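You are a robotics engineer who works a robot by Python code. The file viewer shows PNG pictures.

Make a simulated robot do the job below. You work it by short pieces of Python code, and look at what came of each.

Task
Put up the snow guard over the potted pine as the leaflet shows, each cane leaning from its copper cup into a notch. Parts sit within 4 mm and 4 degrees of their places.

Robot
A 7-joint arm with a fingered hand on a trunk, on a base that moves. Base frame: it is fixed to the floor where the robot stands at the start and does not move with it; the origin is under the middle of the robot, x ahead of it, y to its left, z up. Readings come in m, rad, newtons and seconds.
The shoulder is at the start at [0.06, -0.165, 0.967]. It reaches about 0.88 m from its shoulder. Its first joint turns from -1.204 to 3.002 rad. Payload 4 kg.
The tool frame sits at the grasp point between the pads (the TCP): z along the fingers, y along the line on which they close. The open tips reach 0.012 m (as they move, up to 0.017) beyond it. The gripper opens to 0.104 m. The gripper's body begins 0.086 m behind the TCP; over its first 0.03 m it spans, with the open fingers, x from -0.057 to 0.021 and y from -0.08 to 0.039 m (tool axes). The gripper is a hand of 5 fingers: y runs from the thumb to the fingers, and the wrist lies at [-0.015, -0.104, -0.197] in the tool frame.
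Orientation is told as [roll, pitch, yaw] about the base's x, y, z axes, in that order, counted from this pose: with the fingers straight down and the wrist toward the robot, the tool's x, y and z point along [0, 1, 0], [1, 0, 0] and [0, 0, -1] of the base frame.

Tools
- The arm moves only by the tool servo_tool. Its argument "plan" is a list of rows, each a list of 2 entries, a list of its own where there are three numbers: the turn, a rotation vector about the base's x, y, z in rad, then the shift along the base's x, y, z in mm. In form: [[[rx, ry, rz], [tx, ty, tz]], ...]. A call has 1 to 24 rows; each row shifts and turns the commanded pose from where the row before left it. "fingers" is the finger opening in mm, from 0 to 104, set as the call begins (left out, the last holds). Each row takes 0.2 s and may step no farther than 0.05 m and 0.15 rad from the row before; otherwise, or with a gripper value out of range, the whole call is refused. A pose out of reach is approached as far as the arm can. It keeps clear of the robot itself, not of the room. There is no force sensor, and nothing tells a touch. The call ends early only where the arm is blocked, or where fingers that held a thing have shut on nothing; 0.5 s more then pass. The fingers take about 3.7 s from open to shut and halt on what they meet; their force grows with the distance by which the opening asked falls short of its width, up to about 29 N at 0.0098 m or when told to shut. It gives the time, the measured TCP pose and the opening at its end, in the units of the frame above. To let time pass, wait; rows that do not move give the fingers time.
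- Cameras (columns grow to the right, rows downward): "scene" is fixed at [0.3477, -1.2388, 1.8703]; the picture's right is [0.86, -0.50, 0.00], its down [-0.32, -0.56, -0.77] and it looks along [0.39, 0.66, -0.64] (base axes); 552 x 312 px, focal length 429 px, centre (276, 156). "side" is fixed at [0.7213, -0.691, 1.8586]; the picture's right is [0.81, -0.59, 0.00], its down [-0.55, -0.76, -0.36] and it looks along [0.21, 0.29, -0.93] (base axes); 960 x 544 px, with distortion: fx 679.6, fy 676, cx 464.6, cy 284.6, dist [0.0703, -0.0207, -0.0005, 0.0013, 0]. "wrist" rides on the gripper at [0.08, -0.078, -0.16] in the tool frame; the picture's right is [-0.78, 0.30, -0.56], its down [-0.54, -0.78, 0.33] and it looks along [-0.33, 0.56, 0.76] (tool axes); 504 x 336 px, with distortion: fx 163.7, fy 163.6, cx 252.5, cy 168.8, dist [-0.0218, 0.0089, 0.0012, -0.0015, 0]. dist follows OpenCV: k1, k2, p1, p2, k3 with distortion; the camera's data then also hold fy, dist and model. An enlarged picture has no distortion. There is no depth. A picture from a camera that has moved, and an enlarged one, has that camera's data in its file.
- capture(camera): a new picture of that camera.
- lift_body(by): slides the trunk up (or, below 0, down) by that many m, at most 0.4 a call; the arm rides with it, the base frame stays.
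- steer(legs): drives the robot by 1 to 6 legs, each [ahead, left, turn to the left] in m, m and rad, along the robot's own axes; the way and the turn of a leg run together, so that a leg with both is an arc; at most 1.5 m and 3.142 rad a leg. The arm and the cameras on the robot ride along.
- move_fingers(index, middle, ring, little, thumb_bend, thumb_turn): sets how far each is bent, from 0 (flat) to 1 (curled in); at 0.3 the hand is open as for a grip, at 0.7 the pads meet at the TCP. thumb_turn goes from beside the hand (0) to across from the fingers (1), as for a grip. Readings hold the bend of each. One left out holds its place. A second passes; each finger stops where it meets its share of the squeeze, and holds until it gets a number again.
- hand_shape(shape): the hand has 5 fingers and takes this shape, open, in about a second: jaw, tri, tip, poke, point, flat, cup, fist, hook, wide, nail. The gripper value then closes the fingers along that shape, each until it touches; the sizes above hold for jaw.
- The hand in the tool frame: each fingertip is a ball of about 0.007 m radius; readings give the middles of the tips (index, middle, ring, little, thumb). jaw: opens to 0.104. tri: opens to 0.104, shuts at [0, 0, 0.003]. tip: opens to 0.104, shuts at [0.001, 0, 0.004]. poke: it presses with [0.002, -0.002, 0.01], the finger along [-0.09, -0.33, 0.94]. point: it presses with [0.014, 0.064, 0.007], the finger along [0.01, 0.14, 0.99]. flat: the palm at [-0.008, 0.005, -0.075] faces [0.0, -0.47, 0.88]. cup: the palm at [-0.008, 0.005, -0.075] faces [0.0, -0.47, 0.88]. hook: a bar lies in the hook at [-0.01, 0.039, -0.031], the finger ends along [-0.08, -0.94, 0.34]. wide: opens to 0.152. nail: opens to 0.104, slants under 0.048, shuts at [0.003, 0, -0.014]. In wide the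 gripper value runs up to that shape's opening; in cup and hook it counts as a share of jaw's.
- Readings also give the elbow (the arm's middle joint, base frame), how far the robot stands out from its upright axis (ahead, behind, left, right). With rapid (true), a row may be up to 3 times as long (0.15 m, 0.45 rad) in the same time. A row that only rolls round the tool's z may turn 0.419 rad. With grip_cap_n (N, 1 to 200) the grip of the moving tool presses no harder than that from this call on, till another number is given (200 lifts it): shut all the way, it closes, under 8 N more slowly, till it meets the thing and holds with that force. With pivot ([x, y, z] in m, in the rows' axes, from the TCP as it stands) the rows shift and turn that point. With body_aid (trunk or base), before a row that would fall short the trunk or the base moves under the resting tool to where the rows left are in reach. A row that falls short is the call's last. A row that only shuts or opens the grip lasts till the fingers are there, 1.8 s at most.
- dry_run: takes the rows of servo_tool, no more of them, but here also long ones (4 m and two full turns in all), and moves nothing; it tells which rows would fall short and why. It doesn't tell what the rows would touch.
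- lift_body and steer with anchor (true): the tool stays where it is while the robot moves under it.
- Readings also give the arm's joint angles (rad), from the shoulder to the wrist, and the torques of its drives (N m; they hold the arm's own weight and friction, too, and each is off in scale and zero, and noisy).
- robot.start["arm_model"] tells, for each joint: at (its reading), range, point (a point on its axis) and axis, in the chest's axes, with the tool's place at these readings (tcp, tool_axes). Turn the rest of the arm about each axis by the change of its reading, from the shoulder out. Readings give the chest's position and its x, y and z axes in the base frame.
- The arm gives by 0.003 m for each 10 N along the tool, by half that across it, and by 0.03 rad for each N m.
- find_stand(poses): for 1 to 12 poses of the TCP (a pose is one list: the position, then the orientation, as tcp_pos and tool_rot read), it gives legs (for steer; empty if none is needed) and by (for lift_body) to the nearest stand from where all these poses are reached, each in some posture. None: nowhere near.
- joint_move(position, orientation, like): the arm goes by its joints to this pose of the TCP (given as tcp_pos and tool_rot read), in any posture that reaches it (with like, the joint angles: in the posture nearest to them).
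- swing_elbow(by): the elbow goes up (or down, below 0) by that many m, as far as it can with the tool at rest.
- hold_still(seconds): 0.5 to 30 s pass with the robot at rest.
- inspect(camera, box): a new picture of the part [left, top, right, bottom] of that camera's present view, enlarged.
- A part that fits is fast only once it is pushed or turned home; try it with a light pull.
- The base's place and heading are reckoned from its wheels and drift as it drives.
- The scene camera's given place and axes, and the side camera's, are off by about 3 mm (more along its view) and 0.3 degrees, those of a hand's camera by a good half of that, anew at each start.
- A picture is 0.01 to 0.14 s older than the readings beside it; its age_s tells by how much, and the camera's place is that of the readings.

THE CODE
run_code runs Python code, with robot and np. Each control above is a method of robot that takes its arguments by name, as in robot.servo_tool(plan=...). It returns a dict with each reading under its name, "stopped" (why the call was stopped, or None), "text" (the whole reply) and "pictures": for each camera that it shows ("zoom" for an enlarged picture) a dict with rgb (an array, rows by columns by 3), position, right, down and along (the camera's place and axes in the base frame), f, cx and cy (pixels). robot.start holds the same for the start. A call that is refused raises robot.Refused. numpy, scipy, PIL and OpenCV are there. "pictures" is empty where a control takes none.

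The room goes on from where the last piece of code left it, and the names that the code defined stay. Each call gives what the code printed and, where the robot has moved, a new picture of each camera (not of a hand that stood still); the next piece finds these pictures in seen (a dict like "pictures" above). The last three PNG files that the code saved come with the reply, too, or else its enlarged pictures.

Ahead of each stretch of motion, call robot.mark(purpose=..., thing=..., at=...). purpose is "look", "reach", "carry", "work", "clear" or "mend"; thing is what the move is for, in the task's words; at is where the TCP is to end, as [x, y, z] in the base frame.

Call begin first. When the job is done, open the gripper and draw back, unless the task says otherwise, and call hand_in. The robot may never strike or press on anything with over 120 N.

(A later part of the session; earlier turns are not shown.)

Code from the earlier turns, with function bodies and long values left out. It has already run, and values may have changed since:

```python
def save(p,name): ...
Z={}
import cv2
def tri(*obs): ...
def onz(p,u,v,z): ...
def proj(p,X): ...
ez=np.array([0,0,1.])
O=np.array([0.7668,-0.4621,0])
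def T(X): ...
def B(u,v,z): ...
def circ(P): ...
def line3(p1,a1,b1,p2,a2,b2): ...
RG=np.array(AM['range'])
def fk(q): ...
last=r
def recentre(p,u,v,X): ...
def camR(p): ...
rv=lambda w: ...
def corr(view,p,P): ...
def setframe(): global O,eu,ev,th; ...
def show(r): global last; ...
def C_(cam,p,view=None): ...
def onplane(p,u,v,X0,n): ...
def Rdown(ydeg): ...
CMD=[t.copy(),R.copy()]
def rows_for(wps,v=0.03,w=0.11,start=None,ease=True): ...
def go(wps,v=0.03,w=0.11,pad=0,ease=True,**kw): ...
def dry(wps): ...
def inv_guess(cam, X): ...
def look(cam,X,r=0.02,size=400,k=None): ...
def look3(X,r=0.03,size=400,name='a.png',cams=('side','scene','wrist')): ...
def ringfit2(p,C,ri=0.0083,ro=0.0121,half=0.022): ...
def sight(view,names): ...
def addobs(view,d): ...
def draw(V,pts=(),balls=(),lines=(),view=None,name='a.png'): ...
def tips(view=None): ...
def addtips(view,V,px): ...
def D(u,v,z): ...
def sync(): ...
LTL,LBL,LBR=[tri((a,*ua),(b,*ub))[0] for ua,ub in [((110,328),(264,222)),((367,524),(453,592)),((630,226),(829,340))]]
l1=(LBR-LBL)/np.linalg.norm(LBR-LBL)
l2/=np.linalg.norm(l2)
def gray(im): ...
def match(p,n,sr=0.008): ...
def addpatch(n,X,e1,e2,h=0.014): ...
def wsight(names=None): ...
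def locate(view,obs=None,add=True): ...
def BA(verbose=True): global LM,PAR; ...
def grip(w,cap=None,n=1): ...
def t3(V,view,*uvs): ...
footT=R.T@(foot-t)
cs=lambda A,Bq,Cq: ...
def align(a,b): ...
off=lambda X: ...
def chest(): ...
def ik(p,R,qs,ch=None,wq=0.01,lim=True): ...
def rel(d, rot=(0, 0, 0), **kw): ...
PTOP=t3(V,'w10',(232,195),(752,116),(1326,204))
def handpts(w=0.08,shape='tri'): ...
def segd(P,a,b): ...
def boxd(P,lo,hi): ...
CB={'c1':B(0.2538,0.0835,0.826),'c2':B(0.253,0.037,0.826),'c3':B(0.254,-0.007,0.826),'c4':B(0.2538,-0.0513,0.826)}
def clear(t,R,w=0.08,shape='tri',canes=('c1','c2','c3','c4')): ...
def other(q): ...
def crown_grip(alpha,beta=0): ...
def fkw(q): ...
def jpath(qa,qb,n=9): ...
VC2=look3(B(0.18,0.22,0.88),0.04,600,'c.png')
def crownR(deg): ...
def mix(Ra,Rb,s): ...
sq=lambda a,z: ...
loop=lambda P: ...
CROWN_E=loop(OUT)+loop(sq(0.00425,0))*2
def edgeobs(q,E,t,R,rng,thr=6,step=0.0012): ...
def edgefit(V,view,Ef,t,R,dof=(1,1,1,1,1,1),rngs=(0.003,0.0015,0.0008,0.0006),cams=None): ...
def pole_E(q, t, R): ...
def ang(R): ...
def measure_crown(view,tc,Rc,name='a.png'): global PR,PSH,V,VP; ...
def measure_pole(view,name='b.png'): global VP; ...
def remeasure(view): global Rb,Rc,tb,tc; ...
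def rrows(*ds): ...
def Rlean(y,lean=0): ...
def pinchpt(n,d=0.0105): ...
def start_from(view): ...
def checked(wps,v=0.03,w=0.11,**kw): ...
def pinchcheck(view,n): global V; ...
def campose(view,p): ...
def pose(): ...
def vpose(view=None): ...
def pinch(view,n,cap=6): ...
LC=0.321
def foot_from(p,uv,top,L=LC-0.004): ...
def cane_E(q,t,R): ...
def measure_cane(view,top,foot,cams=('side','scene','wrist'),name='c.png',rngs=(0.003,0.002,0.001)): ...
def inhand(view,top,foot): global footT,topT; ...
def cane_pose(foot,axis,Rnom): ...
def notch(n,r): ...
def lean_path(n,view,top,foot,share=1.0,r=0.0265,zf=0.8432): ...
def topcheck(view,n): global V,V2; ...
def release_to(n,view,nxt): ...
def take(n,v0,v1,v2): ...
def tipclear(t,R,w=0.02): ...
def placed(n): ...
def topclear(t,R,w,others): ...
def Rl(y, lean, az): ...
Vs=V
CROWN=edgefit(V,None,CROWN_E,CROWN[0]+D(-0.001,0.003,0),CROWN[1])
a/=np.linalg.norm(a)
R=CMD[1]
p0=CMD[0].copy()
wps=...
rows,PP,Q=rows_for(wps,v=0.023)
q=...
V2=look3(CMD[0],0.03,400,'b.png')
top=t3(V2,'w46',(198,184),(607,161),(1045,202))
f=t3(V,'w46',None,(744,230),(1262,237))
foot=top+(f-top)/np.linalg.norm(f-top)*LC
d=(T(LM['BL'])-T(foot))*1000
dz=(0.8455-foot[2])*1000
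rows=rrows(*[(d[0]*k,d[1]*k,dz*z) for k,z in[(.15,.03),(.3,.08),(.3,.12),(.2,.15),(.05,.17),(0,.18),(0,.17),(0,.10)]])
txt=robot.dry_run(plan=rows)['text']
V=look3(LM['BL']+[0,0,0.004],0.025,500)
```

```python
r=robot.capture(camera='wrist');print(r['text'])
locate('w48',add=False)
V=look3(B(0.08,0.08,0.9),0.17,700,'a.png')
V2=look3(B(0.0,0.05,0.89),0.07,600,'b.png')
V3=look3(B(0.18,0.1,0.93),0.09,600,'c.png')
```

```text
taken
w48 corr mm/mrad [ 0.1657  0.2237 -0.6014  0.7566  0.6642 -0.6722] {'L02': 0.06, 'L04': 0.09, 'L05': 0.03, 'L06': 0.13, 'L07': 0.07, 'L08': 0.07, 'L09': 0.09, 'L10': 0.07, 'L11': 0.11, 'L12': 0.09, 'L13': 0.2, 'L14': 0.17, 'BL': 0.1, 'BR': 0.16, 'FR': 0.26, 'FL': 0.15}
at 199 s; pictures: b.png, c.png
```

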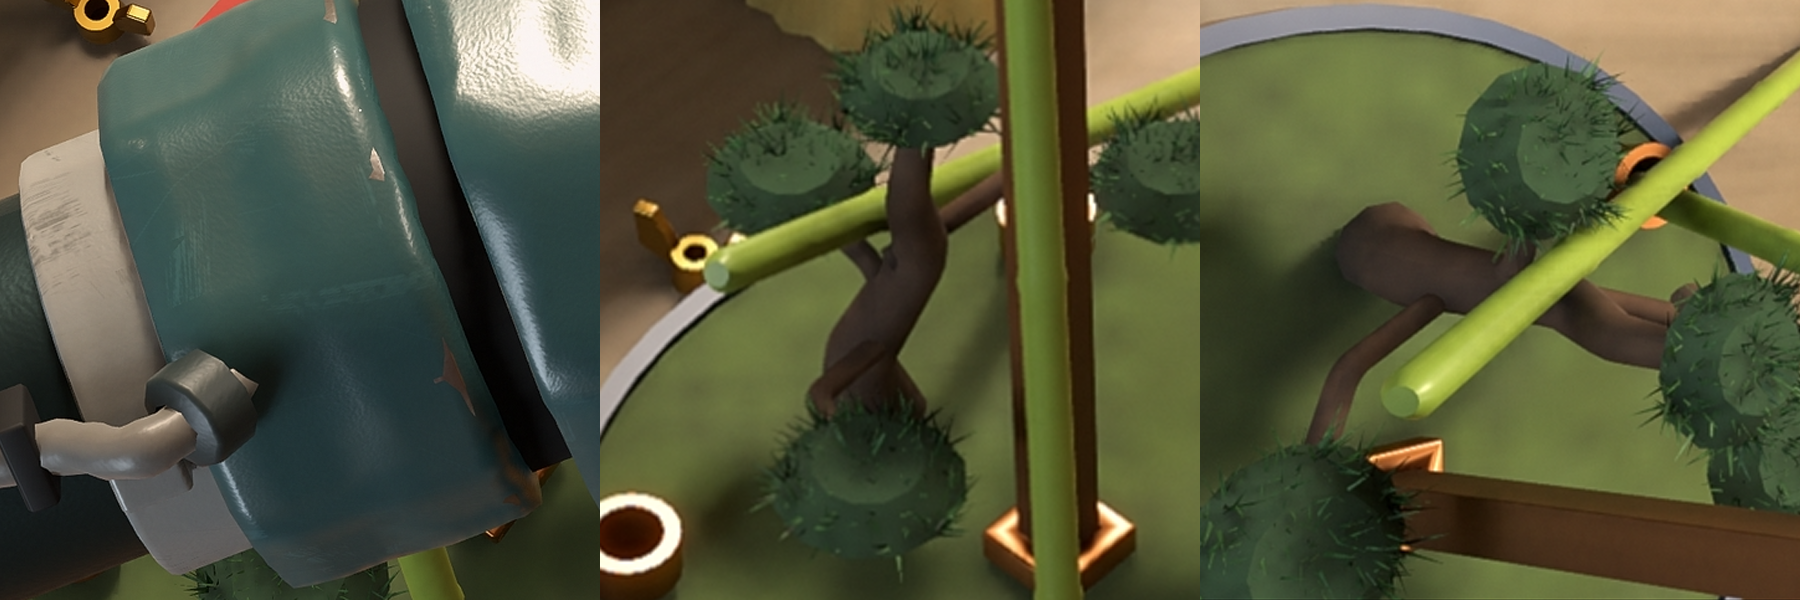

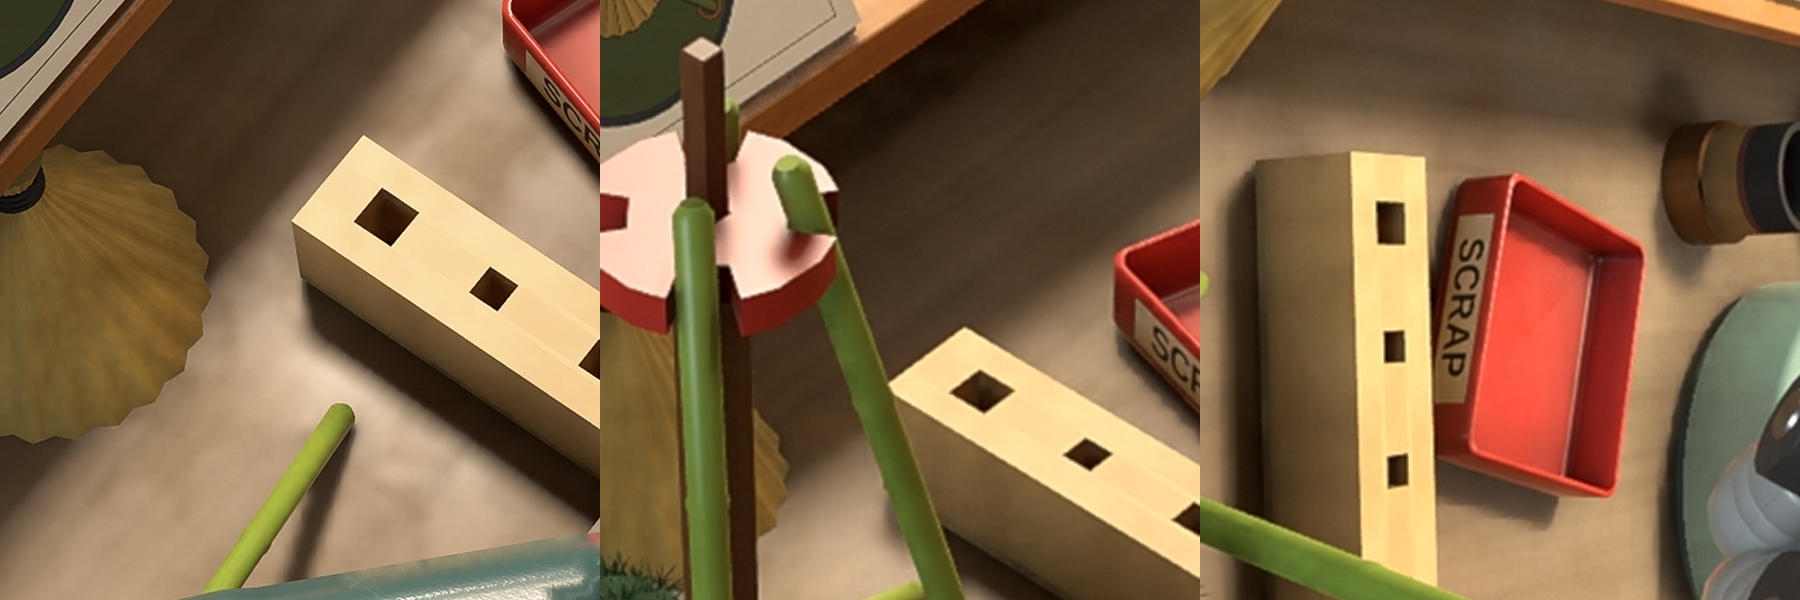

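View /workdir/runs/start0/a.png

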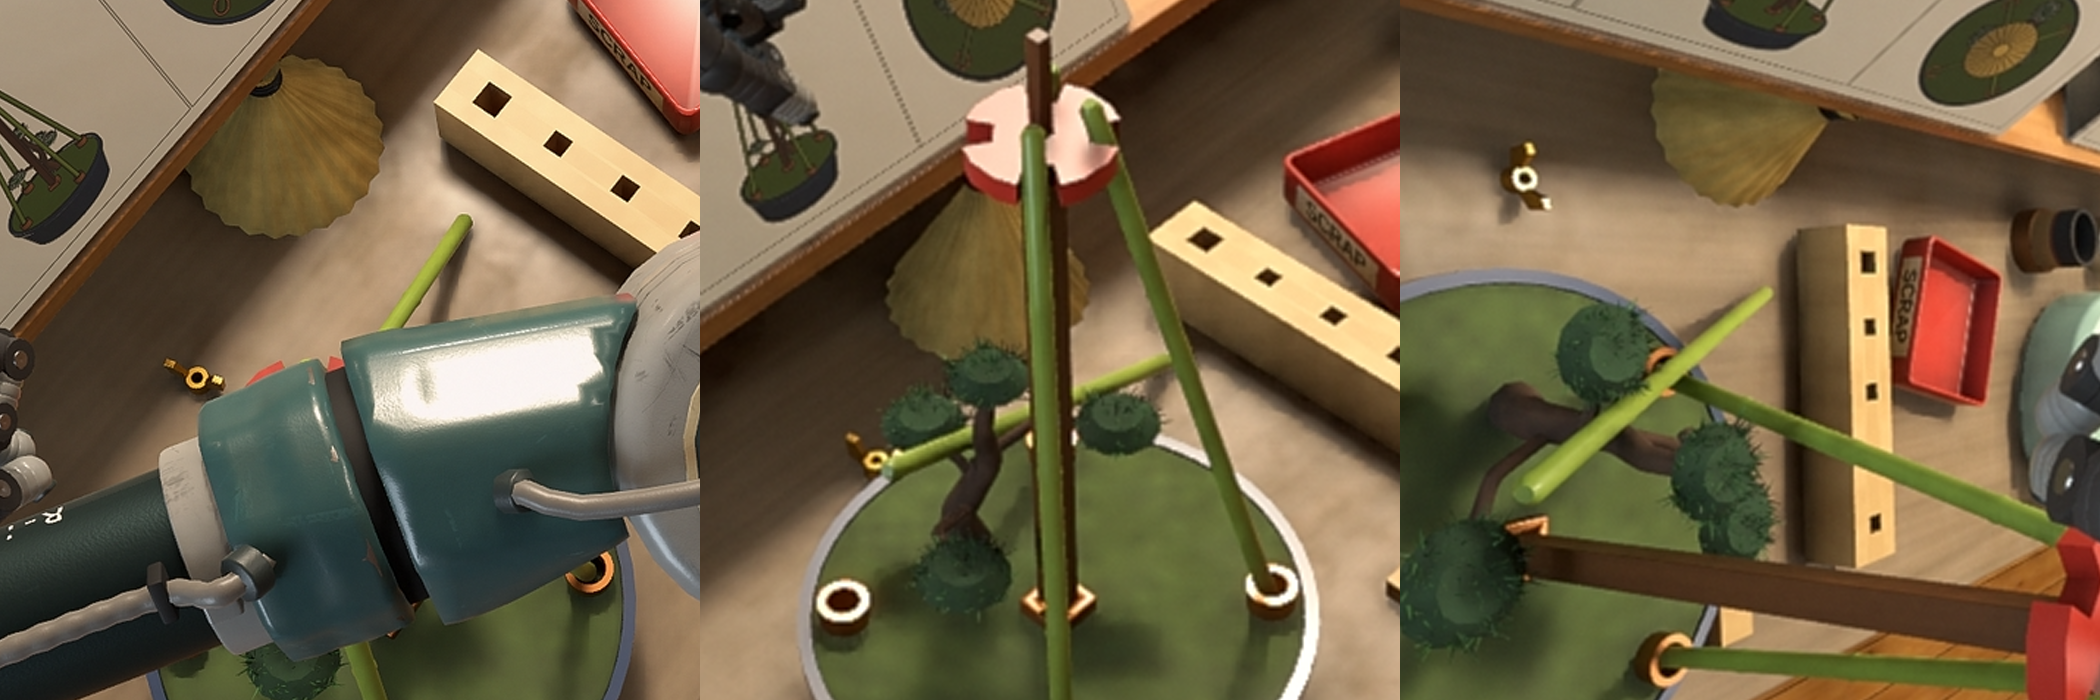

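```python
hi=t3(V2,'w48',None,(716,272),(1403,403))
lo=onz(C_('side',V3['side']),343,412,0.787);print(T(lo),np.linalg.norm(hi-lo),T(O+(hi-lo)/np.linalg.norm(hi-lo)))
print(proj(C_('wrist',V3['wrist'],'w48'),lo))
for s in np.linspace(0,1,11):print(round(s*LC,3),T(lo+(hi-lo)*s),segd((lo+(hi-lo)*s)[None],*placed('BR')))
```

```text
[-0.0616  0.0432  0.9523] res [0.0752 0.0752]
[0.2011 0.11   0.787 ] 0.31749809759923814 [-0.8274 -0.2105  0.5207]
[[  0.6244 283.3418]]
0.0 [0.2011 0.11   0.787 ] [0.1469]
0.032 [0.1748 0.1034 0.8035] [0.1157]
0.064 [0.1485 0.0967 0.8201] [0.0849]
0.096 [0.1223 0.09   0.8366] [0.0553]
0.128 [0.096  0.0833 0.8531] [0.0301]
0.16 [0.0697 0.0766 0.8697] [0.0114]
0.193 [0.0434 0.0699 0.8862] [0.02]
0.225 [0.0172 0.0633 0.9027] [0.0415]
0.257 [-0.0091  0.0566  0.9193] [0.0639]
0.289 [-0.0354  0.0499  0.9358] [0.0866]
0.321 [-0.0616  0.0432  0.9523] [0.1094]
at 199 s; pictures: none, as the robot has not moved
```

```python
a,b=C_('side',Z['si_pot']),C_('scene',Z['sc_pot'])
FOL=[tri((a,*ua),(b,*ub))[0] for ua,ub in [((458,150),(258,57)),((326,330),(175,138)),((325,163),(187,32)),((265,145),(154,56))]];print(T(np.array(FOL)))
c1_,e_=circ([onz(C_('side',Z['si_cap']),*q,0.782) for q in [(516,145),(566,152),(611,170),(650,200),(678,238),(694,283),(697,328),(687,376),(665,421),(629,459),(585,486),(534,503),(481,508),(429,499),(382,479),(343,448),(317,409)]])
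CAP=np.array([c1_[0],c1_[1],0.782]);print('cap',T(CAP),c1_[2])
print('shelf',T(line3(C_('side',Z['si_cap']),(148,544),(623,0),C_('wrist',VC2['wrist'],'w11'),(160,0),(600,575))))
PLACED=['BR','FL','FR'];CAPON=True
def envd(P):
    Q=T(P);rr=np.hypot(Q[:,0],Q[:,1]);o={}
    o['pole']=segd(P,B(0,0,0.85),PTOP-[0,0,0.008])-0.0095
    o['crown']=np.hypot(np.maximum(0,rr-0.033),np.maximum(0,np.abs(Q[:,2]-1.126)-0.006))
    for n in PLACED:o[n]=segd(P,*placed(n))-0.0048
    o['tree']=np.min([np.hypot(np.maximum(0,np.linalg.norm((P-f)[:,:2],axis=1)-0.021),np.maximum(0,np.abs((P-f)[:,2])-0.009)) for f in FOL],0)
    o['pot']=np.hypot(np.maximum(0,rr-0.12),np.maximum(0,Q[:,2]-0.852))
    o['rack']=boxd(P,(0.235,-0.077,0.78),(0.272,0.156,0.827))
    o['tray']=boxd(P,(0.31,-0.0,0.78),(0.46,0.15,0.815))
    o['burner']=boxd(P,(0.48,-0.14,0.78),(0.73,0.11,0.915))
    o['table']=boxd(P,(-0.15,-0.146,0.74),(2,0.37,0.782))
    o['shelf']=boxd(P,(-0.15,0.203,0.898),(2,0.37,0.914))
    o['leaf']=np.where((Q[:,2]>0.90),(P-LBL)@np.cross(l1,l2),1)
    if CAPON:o['cap']=np.min([np.hypot(np.maximum(0,np.linalg.norm((P-CAP)[:,:2],axis=1)-max(0.013,0.057-0.6*h)),Q[:,2]-0.782-h) for h in np.arange(0,0.108,0.006)],0)
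    return o
def worst(P,r,k=2):
    o={n:(round(float((d-r).min()*1000)),int((d-r).argmin()//7)) for n,d in envd(P).items()};return sorted(o.items(),key=lambda x:x[1][0])[:k]
def sim(wps,w=0.03,shape='tri',held=None,v=0.03,wr=0.11,start=None,q=None,every=2,ch=None):
    rows,PP,Q=rows_for(wps,v,wr,start=start);q=np.array(last['joint angles']) if q is None else q;ch=ch or chest()
    for i,(t,R) in enumerate(zip(PP,Q.as_matrix())):
        q,e,el,wri=ik(t,R,q,ch)
        if i%every and i<len(PP)-1:continue
        P,r=handpts(w,shape);J=ch[0]+fk(q)[2]@ch[1].T;s=np.linspace(0,1,7)[:,None]
        PA=np.vstack([t+P@R.T,J[3]*(1-s)+J[5]*s,J[1]*(1-s)+J[3]*s]);ra=np.r_[r,[0.055]*7,[0.06]*7]
        print(i,T(t).round(3),q.round(2),'ERR %.0f'%e if e>1 else '',worst(PA,ra),'|',worst(t+held[0]@R.T,held[1]) if held else '')
    return q
lo=hi+(lo-hi)/np.linalg.norm(lo-hi)*LC
def cane_grip(lo,hi,s):
    x=(hi-lo)/np.linalg.norm(hi-lo);z=-ez+x*x[2];z/=np.linalg.norm(z);R=np.array([x,np.cross(z,x),z]).T
    return lo+x*s-R@[0,-0.001,0.002],R
SG=0.085
tg,Rg=cane_grip(lo,hi,SG);print(T(tg),T(O+Rg[:,1]))
sync();R=CMD[1]
wA=[(B(0.0,0.115,1.19),mix(R,Rg,0.2)),(B(0.13,0.115,1.18),mix(R,Rg,0.6)),(B(0.195,0.108,1.03),mix(R,Rg,0.95)),(tg-Rg[:,2]*0.08,Rg),(tg-Rg[:,2]*0.03,Rg)]
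qg=sim(wA+[(tg,Rg)])
```

```text
[[ 0.0488  0.006   0.9257]
 [-0.0519  0.0078  0.9038]
 [ 0.001   0.0416  0.9671]
 [-0.0008  0.0849  0.9105]]
cap [0.178  0.2221 0.782 ] 0.057363552723473474
shelf [[0.1351 0.2109 0.8924]
 [0.2285 0.2109 0.8928]]
[0.1344 0.0941 0.8311] [-0.2466  0.9691  0.    ]
0 [-0.071  0.072  1.159] [ 1.94 -0.05 -1.88  1.02  1.31 -2.01  1.32]  [('crown', (61, 13)), ('pole', (76, 7))] | 
2 [-0.047  0.091  1.173] [ 1.96  0.04 -1.85  1.06  1.3  -1.92  1.26]  [('crown', (62, 13)), ('pole', (75, 13))] | 
4 [-0.     0.115  1.19 ] [ 1.99  0.24 -1.8   1.15  1.3  -1.76  1.15]  [('crown', (75, 13)), ('BR', (78, 13))] | 
6 [0.052 0.119 1.188] [ 1.98  0.48 -1.73  1.31  1.32 -1.59  1.05]  [('BR', (83, 13)), ('crown', (85, 13))] | 
8 [0.104 0.117 1.184] [ 1.94  0.71 -1.65  1.39  1.39 -1.43  0.88]  [('crown', (108, 13)), ('BR', (110, 13))] | 
10 [0.142 0.114 1.173] [ 1.87  0.86 -1.58  1.39  1.52 -1.29  0.67]  [('crown', (132, 13)), ('BR', (136, 13))] | 
12 [0.173 0.111 1.124] [ 1.72  0.98 -1.53  1.37  1.67 -1.12  0.43]  [('BR', (152, 13)), ('crown', (153, 13))] | 
14 [0.193 0.108 1.055] [ 1.52  1.03 -1.46  1.28  1.9  -0.98  0.11]  [('leaf', (132, 2)), ('shelf', (142, 3))] | 
16 [0.193 0.108 0.996] [ 1.36  1.01 -1.42  1.19  2.05 -0.91 -0.1 ]  [('shelf', (94, 3)), ('leaf', (102, 2))] | 
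18 [0.184 0.106 0.936] [ 1.23  0.97 -1.4   1.14  2.11 -0.83 -0.23]  [('shelf', (58, 2)), ('leaf', (73, 2))] | 
20 [0.166 0.102 0.881] [ 1.12  0.92 -1.38  1.09  2.16 -0.76 -0.32]  [('shelf', (47, 2)), ('leaf', (49, 2))] | 
22 [0.139 0.095 0.84 ] [ 1.05  0.87 -1.39  1.1   2.15 -0.67 -0.34]  [('pot', (33, 13)), ('rack', (39, 6))] | 
23 [0.134 0.094 0.831] [ 1.04  0.86 -1.39  1.1   2.15 -0.65 -0.34]  [('pot', (28, 13)), ('table', (32, 3))] |
at 199 s; pictures: none, as the robot has not moved
```

```python
import inspect as _i
V={c:look(c,(lo+hi)/2,0.2,800) for c in ('side','scene')}
draw(V,[lo,hi,tg],name='a.png');
V2={'wrist':robot.capture(camera='wrist')['pictures']['wrist']}
save(cv2.resize(V2['wrist']['rgb'],None,fx=2,fy=2),'b.png')
print(T(lo),T(hi),T(tg))
```

```text
[0.204  0.1108 0.7852] [-0.0616  0.0432  0.9523] [0.1344 0.0941 0.8311]
at 203 s; pictures: a.png, b.png
```

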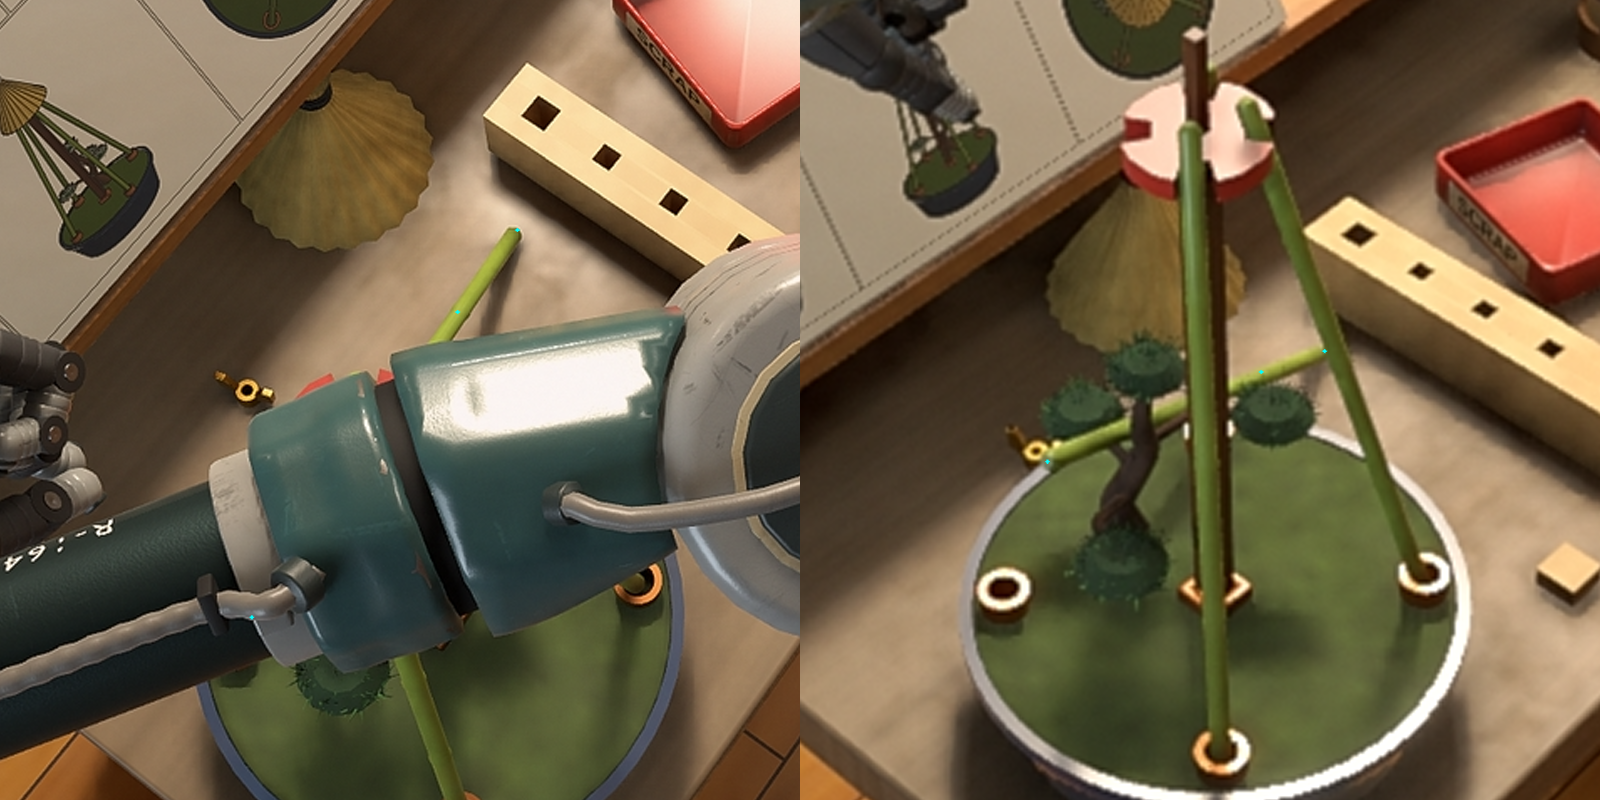

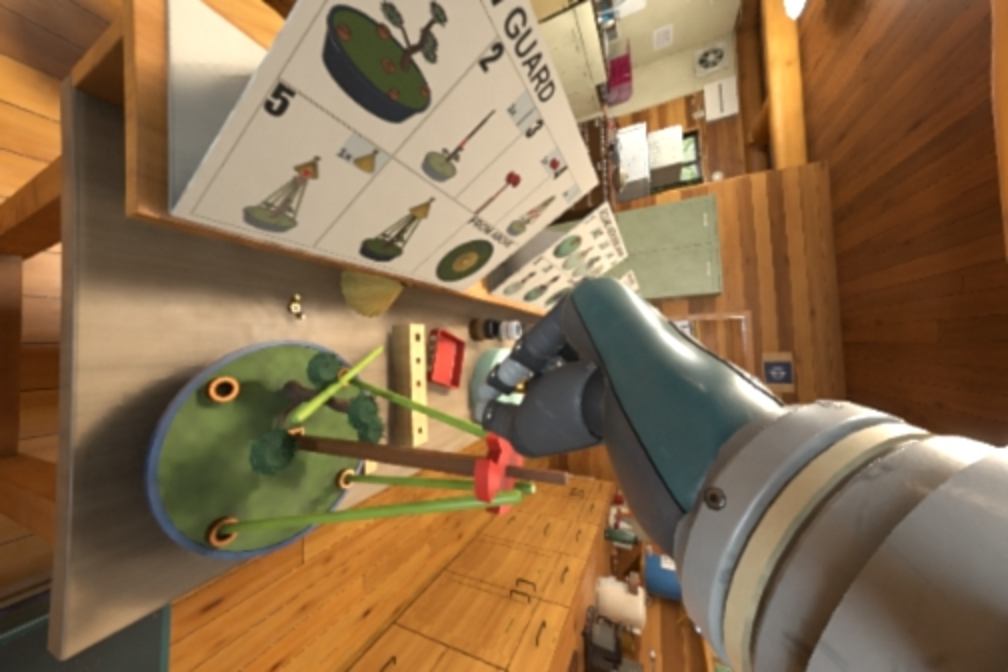

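```python
print(PLACED,CAPON,SG)
sync()
print('approach');qA=sim(wA+[(tg,Rg)],w=0.028,every=4)
topT=Rg.T@(lo-tg);footT=Rg.T@(hi-tg);print(topT,footT)
held=(np.array([topT+(footT-topT)*s for s in np.linspace(0,1,42)]),np.full(42,0.0047))
for y in (70,80,90,100,110):
  for nm,foot,ax in (('vert',LM['BL']*[1,1,0]+[0,0,0.856],ez),('lean',placed('BL')[0],placed('BL')[1]-placed('BL')[0])):
    t,R=cane_pose(foot,ax/np.linalg.norm(ax),Rlean(y,90))
    q,e,el,wr=ik(t,R,last['joint angles']);P,r=handpts(0.03)
    print(y,nm,T(t).round(3),q.round(2),round(e,1),el.round(2),wr.round(2),worst(t+P@R.T,r,3))
print(RG)
```

```text
['BR', 'FL', 'FR'] True 0.085
approach
0 [-0.071  0.072  1.159] [ 1.94 -0.05 -1.88  1.02  1.31 -2.01  1.32]  [('crown', (61, 3)), ('pole', (76, 7))] | 
4 [-0.     0.115  1.19 ] [ 1.99  0.24 -1.8   1.15  1.3  -1.76  1.15]  [('crown', (76, 13)), ('BR', (78, 13))] | 
8 [0.104 0.117 1.184] [ 1.94  0.71 -1.65  1.39  1.39 -1.43  0.88]  [('crown', (109, 13)), ('BR', (111, 13))] | 
12 [0.173 0.111 1.124] [ 1.72  0.98 -1.53  1.37  1.67 -1.12  0.43]  [('BR', (152, 13)), ('crown', (153, 13))] | 
16 [0.193 0.108 0.996] [ 1.36  1.01 -1.42  1.19  2.05 -0.91 -0.1 ]  [('shelf', (95, 3)), ('leaf', (102, 2))] | 
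20 [0.166 0.102 0.881] [ 1.12  0.92 -1.38  1.09  2.16 -0.76 -0.32]  [('shelf', (47, 2)), ('leaf', (49, 2))] | 
23 [0.134 0.094 0.831] [ 1.04  0.86 -1.39  1.1   2.15 -0.65 -0.34]  [('pot', (28, 13)), ('table', (32, 3))] | 
[-0.085 -0.001  0.002] [ 0.236 -0.001  0.002]
70 vert [-0.072  0.072  1.092] [ 1.71 -0.4  -2.45  0.77  1.15 -2.01  0.57] 8.9 [-0.07 -0.17  1.25] [-0.28  0.03  1.12] [('crown', (57, 13)), ('pole', (75, 13)), ('FL', (75, 13))]
70 lean [-0.031  0.032  1.071] [ 1.86 -0.29 -2.46  1.14  1.37 -2.01  1.04] 0.0 [-0.03 -0.16  1.3 ] [-0.25 -0.    1.12] [('pole', (20, 13)), ('FL', (24, 13)), ('crown', (27, 7))]
80 vert [-0.073  0.072  1.092] [ 1.74 -0.37 -2.4   0.93  1.05 -2.01  0.62] 0.0 [-0.06 -0.16  1.26] [-0.28  0.    1.11] [('crown', (54, 13)), ('pole', (71, 13)), ('FL', (73, 13))]
80 lean [-0.031  0.031  1.071] [ 1.88 -0.23 -2.39  1.33  1.2  -2.01  1.1 ] 0.0 [-0.02 -0.16  1.31] [-0.24 -0.04  1.11] [('pole', (16, 13)), ('FL', (23, 13)), ('crown', (25, 7))]
90 vert [-0.073  0.072  1.092] [ 1.83 -0.31 -2.38  1.18  1.   -1.94  0.71] 0.0 [-0.04 -0.16  1.29] [-0.27 -0.03  1.11] [('crown', (51, 13)), ('pole', (68, 13)), ('FL', (71, 13))]
90 lean [-0.032  0.031  1.071] [ 1.89 -0.18 -2.36  1.5   1.04 -2.01  1.14] 0.0 [ 0.   -0.15  1.32] [-0.22 -0.08  1.1 ] [('pole', (13, 13)), ('FL', (20, 12)), ('crown', (24, 7))]
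100 vert [-0.073  0.071  1.092] [ 1.9  -0.26 -2.39  1.39  0.94 -1.87  0.8 ] 0.0 [-0.03 -0.16  1.32] [-0.25 -0.07  1.11] [('crown', (49, 13)), ('pole', (66, 13)), ('FL', (69, 13))]
100 lean [-0.032  0.031  1.071] [ 1.92 -0.15 -2.38  1.66  0.91 -1.98  1.19] 0.0 [ 0.01 -0.15  1.33] [-0.2  -0.11  1.09] [('pole', (10, 13)), ('FL', (15, 12)), ('crown', (21, 7))]
110 vert [-0.073  0.071  1.092] [ 1.97 -0.22 -2.41  1.57  0.85 -1.79  0.87] 0.0 [-0.01 -0.16  1.34] [-0.22 -0.09  1.11] [('crown', (47, 13)), ('pole', (64, 13)), ('FL', (66, 12))]
110 lean [-0.032  0.03   1.071] [ 1.96 -0.14 -2.44  1.8   0.8  -1.94  1.25] 0.0 [ 0.02 -0.16  1.34] [-0.18 -0.14  1.08] [('pole', (7, 13)), ('FL', (10, 12)), ('crown', (19, 7))]
[[-1.1519  2.9671]
 [-0.4014  2.5656]
 [-2.5656  2.5656]
 [ 0.0349  2.5133]
 [-2.8623  2.8623]
 [-2.0071  2.0071]
 [-3.002   3.002 ]]
at 203 s; pictures: none, as the robot has not moved
```

```python
def carry_wps(tg,Rg):
    Y=lambda a:rv([0,0,np.radians(a)])@Rg
    return [(tg+D(0,0.003,0.017),Rg),(tg+D(0,0.010,0.033),Y(-3)),(tg+D(0,0.022,0.07),Y(-8)),(B(0.12,0.13,1.02),Rlean(92,-15)),(B(0.06,0.135,1.12),Rlean(90,15)),
     (B(0,0.13,1.15),Rlean(90,45)),(B(-0.053,0.105,1.135),Rlean(90,75)),(B(-0.072,0.072,1.105),Rlean(90,90))]
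wB=carry_wps(tg,Rg)
qB=sim(wB,w=0.01,held=held,start=(tg,Rg),q=qA,v=0.02,wr=0.08,every=2)
dry(wA+[(tg,Rg)]+wB)
print(T(robot.start['pictures']['side']['position']),T(robot.start['pictures']['scene']['position']))
```

```text
0 [0.134 0.094 0.831] [ 1.04  0.86 -1.39  1.1   2.15 -0.65 -0.34]  [('pot', (30, 13)), ('table', (32, 3))] | [('table', (-2, 0)), ('tree', (0, 4))]
2 [0.134 0.098 0.851] [ 1.08  0.88 -1.41  1.13  2.13 -0.66 -0.28]  [('pot', (32, 13)), ('rack', (49, 6))] | [('tree', (0, 4)), ('BR', (8, 3))]
4 [0.135 0.113 0.887] [ 1.18  0.92 -1.48  1.22  2.03 -0.6  -0.05]  [('shelf', (42, 2)), ('leaf', (47, 2))] | [('tree', (25, 4)), ('rack', (28, 0))]
6 [0.133 0.12  0.926] [ 1.32  0.95 -1.57  1.31  1.85 -0.6   0.21]  [('shelf', (47, 2)), ('leaf', (62, 2))] | [('tree', (43, 4)), ('BR', (53, 3))]
8 [0.129 0.125 0.967] [ 1.45  0.95 -1.64  1.4   1.65 -0.66  0.43]  [('shelf', (71, 3)), ('crown', (75, 16))] | [('tree', (61, 3)), ('BR', (65, 3))]
10 [0.123 0.129 1.006] [ 1.56  0.93 -1.67  1.45  1.5  -0.77  0.59]  [('crown', (70, 16)), ('BR', (70, 16))] | [('BR', (76, 3)), ('tree', (82, 3))]
12 [0.113 0.131 1.041] [ 1.67  0.88 -1.69  1.49  1.37 -0.91  0.71]  [('pole', (57, 16)), ('BR', (63, 16))] | [('BR', (84, 3)), ('tree', (99, 3))]
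14 [0.095 0.133 1.076] [ 1.77  0.79 -1.72  1.51  1.28 -1.07  0.79]  [('pole', (54, 16)), ('BR', (72, 16))] | [('BR', (91, 2)), ('crown', (103, 3))]
16 [0.074 0.135 1.106] [ 1.85  0.68 -1.76  1.5   1.22 -1.22  0.83]  [('pole', (71, 16)), ('crown', (80, 11))] | [('BR', (97, 2)), ('crown', (99, 2))]
18 [0.055 0.135 1.124] [ 1.9   0.56 -1.8   1.47  1.17 -1.34  0.84]  [('pole', (70, 14)), ('crown', (76, 11))] | [('crown', (97, 2)), ('BR', (100, 2))]
20 [0.037 0.135 1.137] [ 1.93  0.44 -1.84  1.43  1.13 -1.44  0.84]  [('pole', (74, 14)), ('crown', (75, 11))] | [('crown', (96, 2)), ('BR', (103, 2))]
22 [0.018 0.133 1.146] [ 1.96  0.33 -1.89  1.38  1.1  -1.53  0.81]  [('crown', (74, 12)), ('BR', (81, 11))] | [('crown', (94, 2)), ('BR', (104, 1))]
24 [0.001 0.13  1.15 ] [ 1.96  0.21 -1.94  1.34  1.07 -1.62  0.79]  [('crown', (72, 12)), ('BR', (82, 12))] | [('crown', (92, 1)), ('shelf', (97, 5))]
26 [-0.017  0.126  1.148] [ 1.96  0.1  -2.01  1.29  1.04 -1.69  0.76]  [('crown', (71, 12)), ('BR', (85, 12))] | [('shelf', (85, 5)), ('crown', (89, 1))]
28 [-0.034  0.119  1.144] [ 1.94 -0.01 -2.07  1.24  1.   -1.76  0.73]  [('crown', (70, 12)), ('BR', (87, 13))] | [('shelf', (82, 5)), ('crown', (85, 1))]
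30 [-0.049  0.109  1.138] [ 1.91 -0.1  -2.14  1.2   0.97 -1.83  0.7 ]  [('crown', (66, 13)), ('BR', (87, 13))] | [('pot', (69, 5)), ('crown', (80, 1))]
32 [-0.061  0.094  1.126] [ 1.88 -0.19 -2.22  1.19  0.95 -1.9   0.67]  [('crown', (59, 13)), ('pole', (83, 13))] | [('pot', (39, 5)), ('tree', (65, 5))]
34 [-0.07   0.076  1.109] [ 1.83 -0.25 -2.29  1.2   0.92 -1.97  0.67]  [('crown', (52, 13)), ('pole', (75, 13))] | [('pot', (16, 5)), ('tree', (45, 5))]
35 [-0.072  0.072  1.105] [ 1.82 -0.27 -2.3   1.2   0.92 -1.99  0.67]  [('crown', (52, 13)), ('pole', (74, 13))] | [('pot', (12, 5)), ('tree', (40, 5))]
every row is in reach
fingertips at the last pose, as now bent (base frame): [[0.69, -0.412, 1.102], [0.64, -0.434, 1.113], [0.633, -0.439, 1.13], [0.628, -0.442, 1.141], [0.692, -0.424, 1.106]]
[-0.1143 -0.2015  1.8586] [-0.6271 -0.6218  1.8703]
at 205 s; pictures: scene, wrist, side
```

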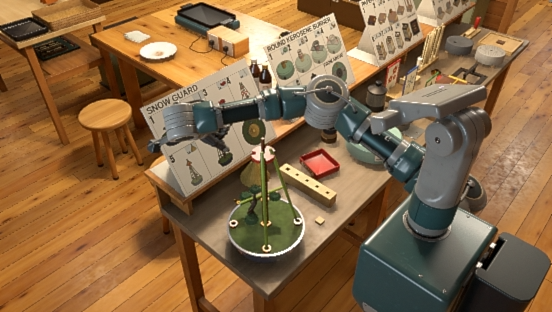

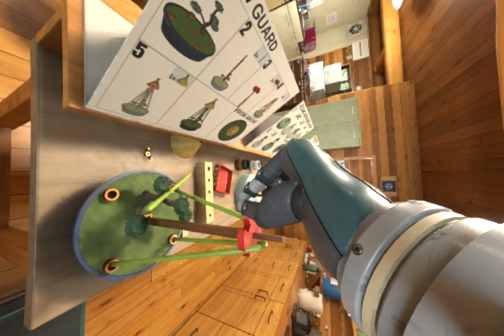

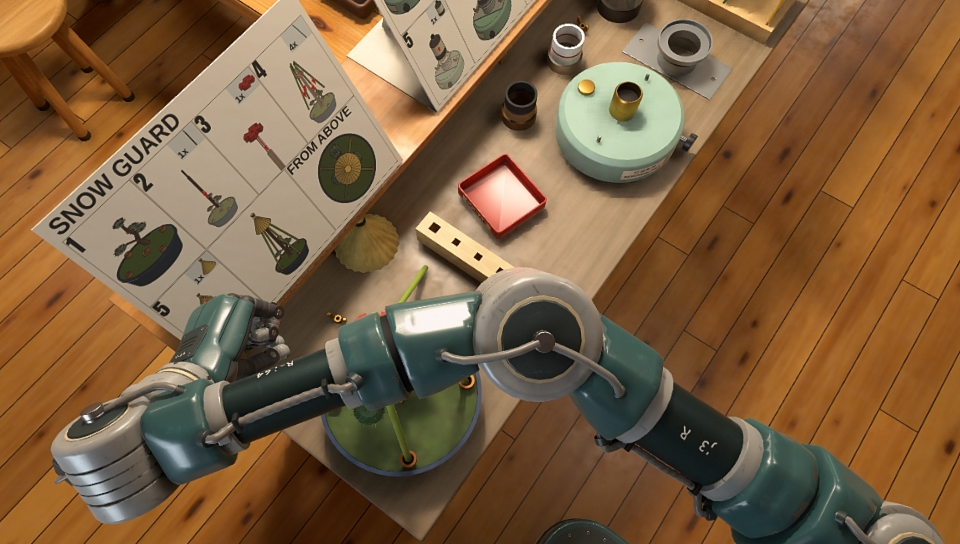

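```python
t,R=pose();P,r=handpts(0.104);print(worst(t+P@R.T,r,3))
robot.mark(purpose='mend',thing='cane',at=tg.tolist())
show(robot.hand_shape(shape='tri'));sync()
checked(wA,fingers=30)
locate('w49',add=False)
V=look3(tg,0.07,520)
```

```text
[('crown', (70, 13)), ('pole', (76, 7)), ('FL', (83, 13))]
t 207.4 stopped None tcp [0.6859, -0.4164, 1.1589] T [-0.0709  0.072   1.1589] rot [-0.558, -0.066, 1.191] w 0.1022
 q [1.929, -0.049, -1.864, 1.025, 1.295, -2.021, 1.326] elbow [ 0.0435 -0.1587  1.3399] tau [19.98, 2.2, 4.85, -3.16, -0.74, -0.45, -0.08]
 tips [[0.0092, 0.0585, 0.0022], [-0.0097, 0.0561, 0.004], [-0.0251, -0.0074, -0.0565], [-0.0367, -0.0075, -0.0622], [0.0003, -0.059, 0.0016]] bend [0.31, 0.32, 0.95, 0.96, 0.33, 0.98]
t 212.6 stopped None tcp [0.8922, -0.3287, 0.8563] T [0.1517 0.098  0.8563] rot [0.545, 0.0, 2.107] w 0.0304
 q [1.108, 0.895, -1.443, 1.112, 2.185, -0.679, -0.333] elbow [ 0.3305 -0.2773  1.1272] tau [17.54, 5.04, 6.79, 0.65, 0.49, 0.36, -0.11]
 tips [[0.0086, 0.0227, 0.0038], [-0.0093, 0.022, 0.0042], [-0.0246, -0.007, -0.0553], [-0.0365, -0.0076, -0.0617], [-0.0002, -0.0224, 0.0031]] bend [0.58, 0.58, 0.95, 0.96, 0.58, 1.0]
 extra {"joints allow a turn about the tool's z of": [2.269, -0.698]}
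 err mm [ 2.0801  0.6695 -0.4575] deg [ 0.0791 -0.1333  0.0857]
w49 corr mm/mrad [-1.7146  0.4379 -0.118   0.2703 -0.1348 -1.0682] {'L13': 0.05, 'BL': 7.41, 'BR': 0.03, 'FR': 0.12}
at 213 s; pictures: scene, wrist, side, a.png
```

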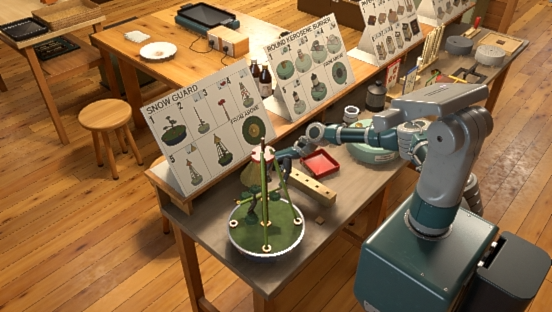

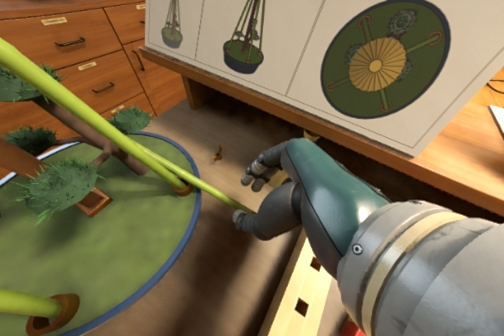

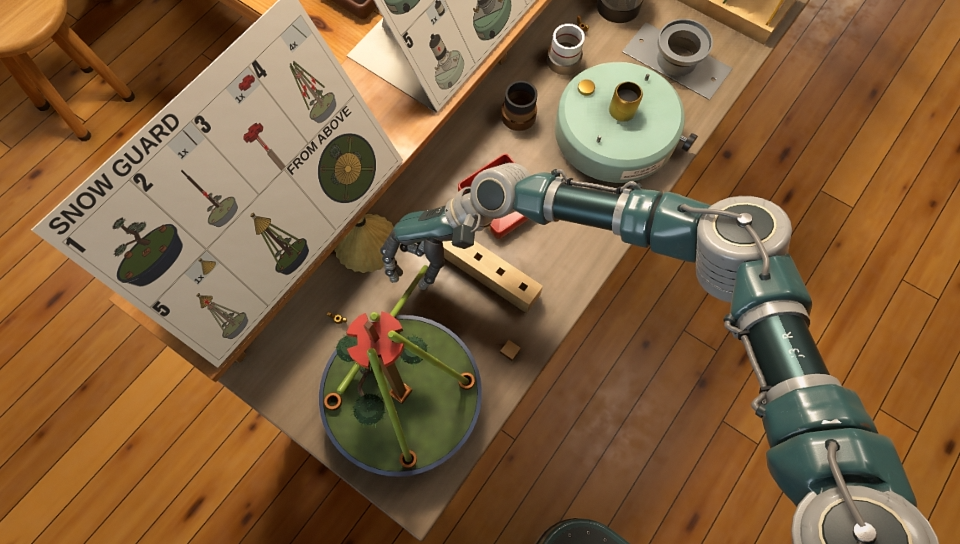

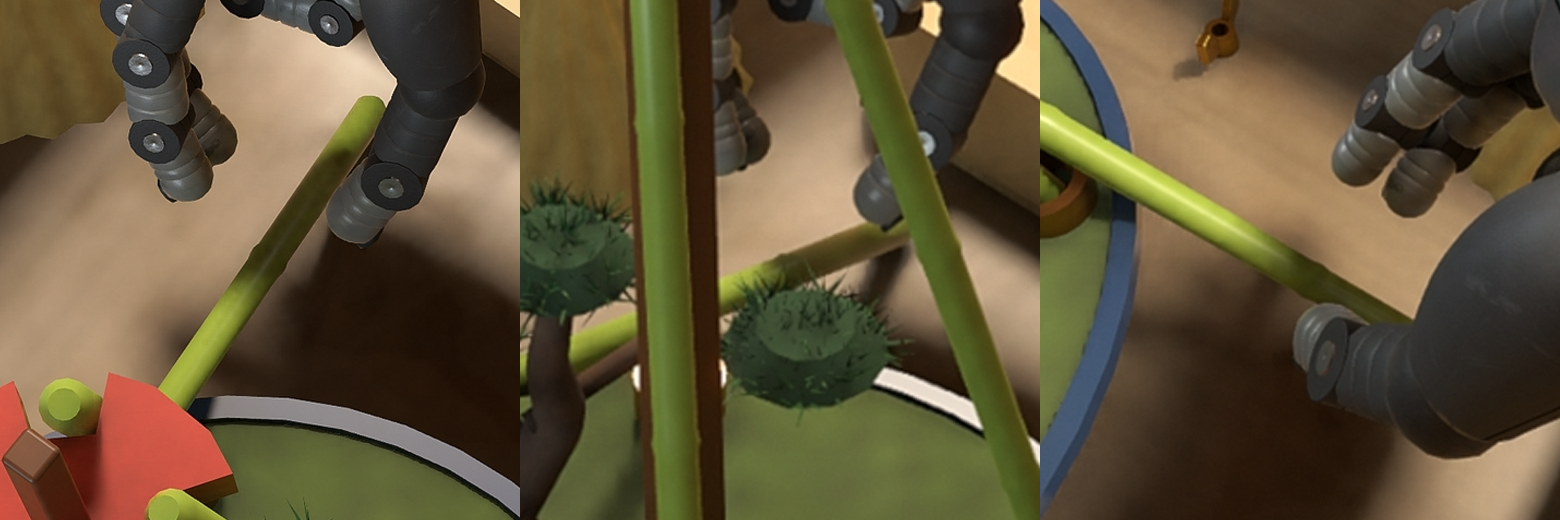

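```python
Vc={'side':look('side',(lo+hi)/2,0.17,800),'scene':look('scene',(lo+hi)/2,0.12,600),'wrist':look('wrist',lo*0.55+hi*0.45,0.11,600)}
t,R=edgefit(Vc,'w49',cane_E,lo,align(ez,lo-hi),dof=(1,1,1,1,1,1),rngs=(0.003,0.002,0.001));f=t-R[:,2]*LC
print(T(t),T(f),T(lo),T(hi))
draw({'side':Vc['side']},[t,f],lines=[(t,f)],view='w49',name='b.png');
draw({c:Vc[c] for c in ('scene','wrist')},[t,f],lines=[(t,f)],view='w49',name='c.png');
tp=tips('w49');draw(V,[t],balls=[(tp[i],0.007) for i in (0,1,4)],lines=[(t,f)],view='w49',name='a.png');
lo2,hi2=t,f
```

```text
fit {'scene': (1, 1, 0.0)}
[-0.0953  0.0357  0.9747] [-0.3592 -0.0311  1.1448] [0.204  0.1108 0.7852] [-0.0616  0.0432  0.9523]
at 213 s; pictures: b.png, c.png, a.png
```

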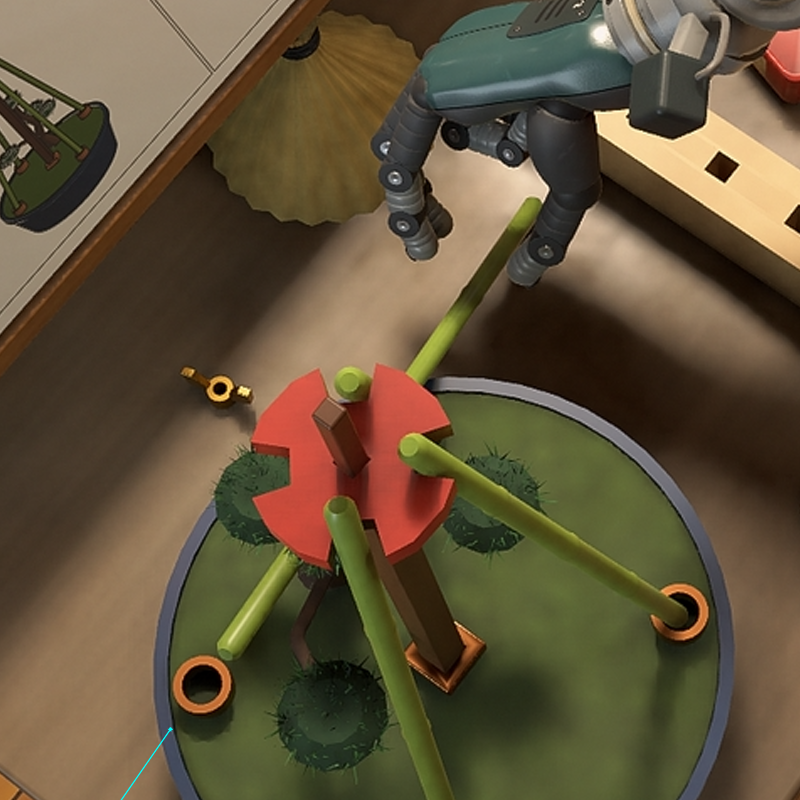

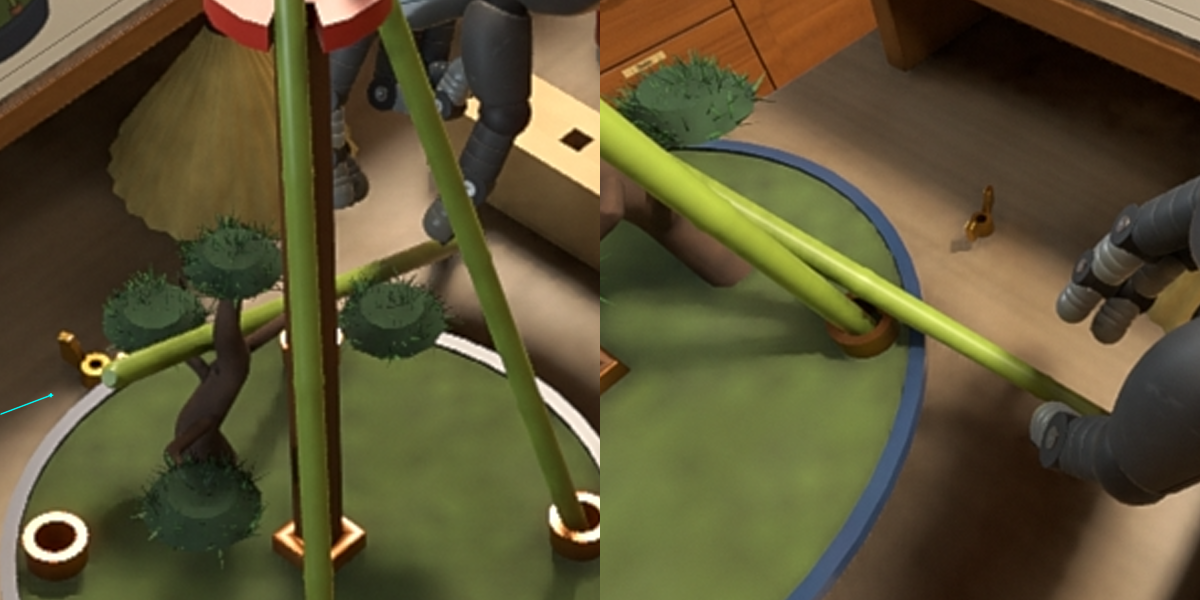

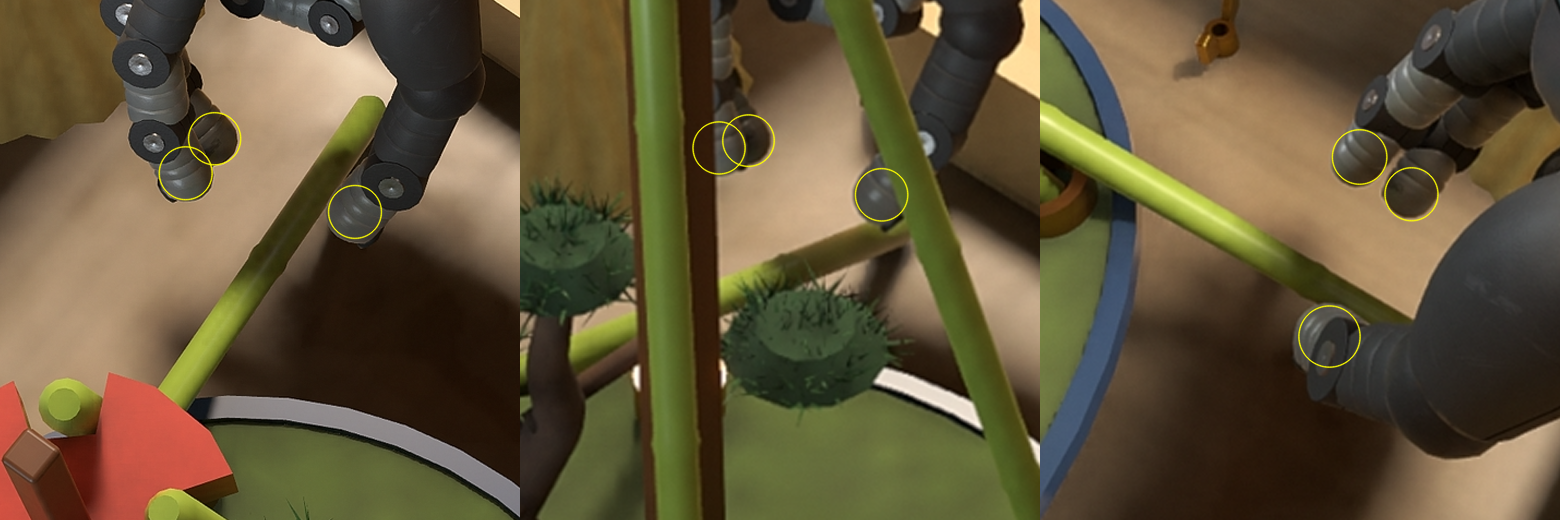

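```python
t,R=edgefit(Vc,'w49',cane_E,lo,align(ez,lo-hi),dof=(1,1,0,1,1,0),rngs=(0.002,0.0015,0.001));f=t-R[:,2]*LC
print(T(t),T(f),T(lo),T(hi))
X,res=tri((C_('side',Vc['side'],'w49'),226,652),(C_('scene',Vc['scene'],'w49'),110,375));print(T(X),res*1000)
draw({'side':Vc['side']},[t,f],lines=[(t,f)],view='w49',name='b.png');
draw({c:Vc[c] for c in ('scene','wrist')},[t,f],lines=[(t,f)],view='w49',name='c.png');
a=(f-t)/LC
draw(V,[t+a*s for s in (0,0.06,0.07,0.08,0.09,0.1)],view='w49',name='a.png');
lo2,hi2=t,f
```

```text
fit {'side': (227, 299, 0.15), 'scene': (193, 352, 0.21), 'wrist': (97, 257, 0.38)}
[0.1991 0.1105 0.7852] [-0.0655  0.0428  0.9539] [0.204  0.1108 0.7852] [-0.0616  0.0432  0.9523]
[-0.0605  0.0439  0.9517] [0.0296 0.0296]
at 213 s; pictures: b.png, c.png, a.png
```

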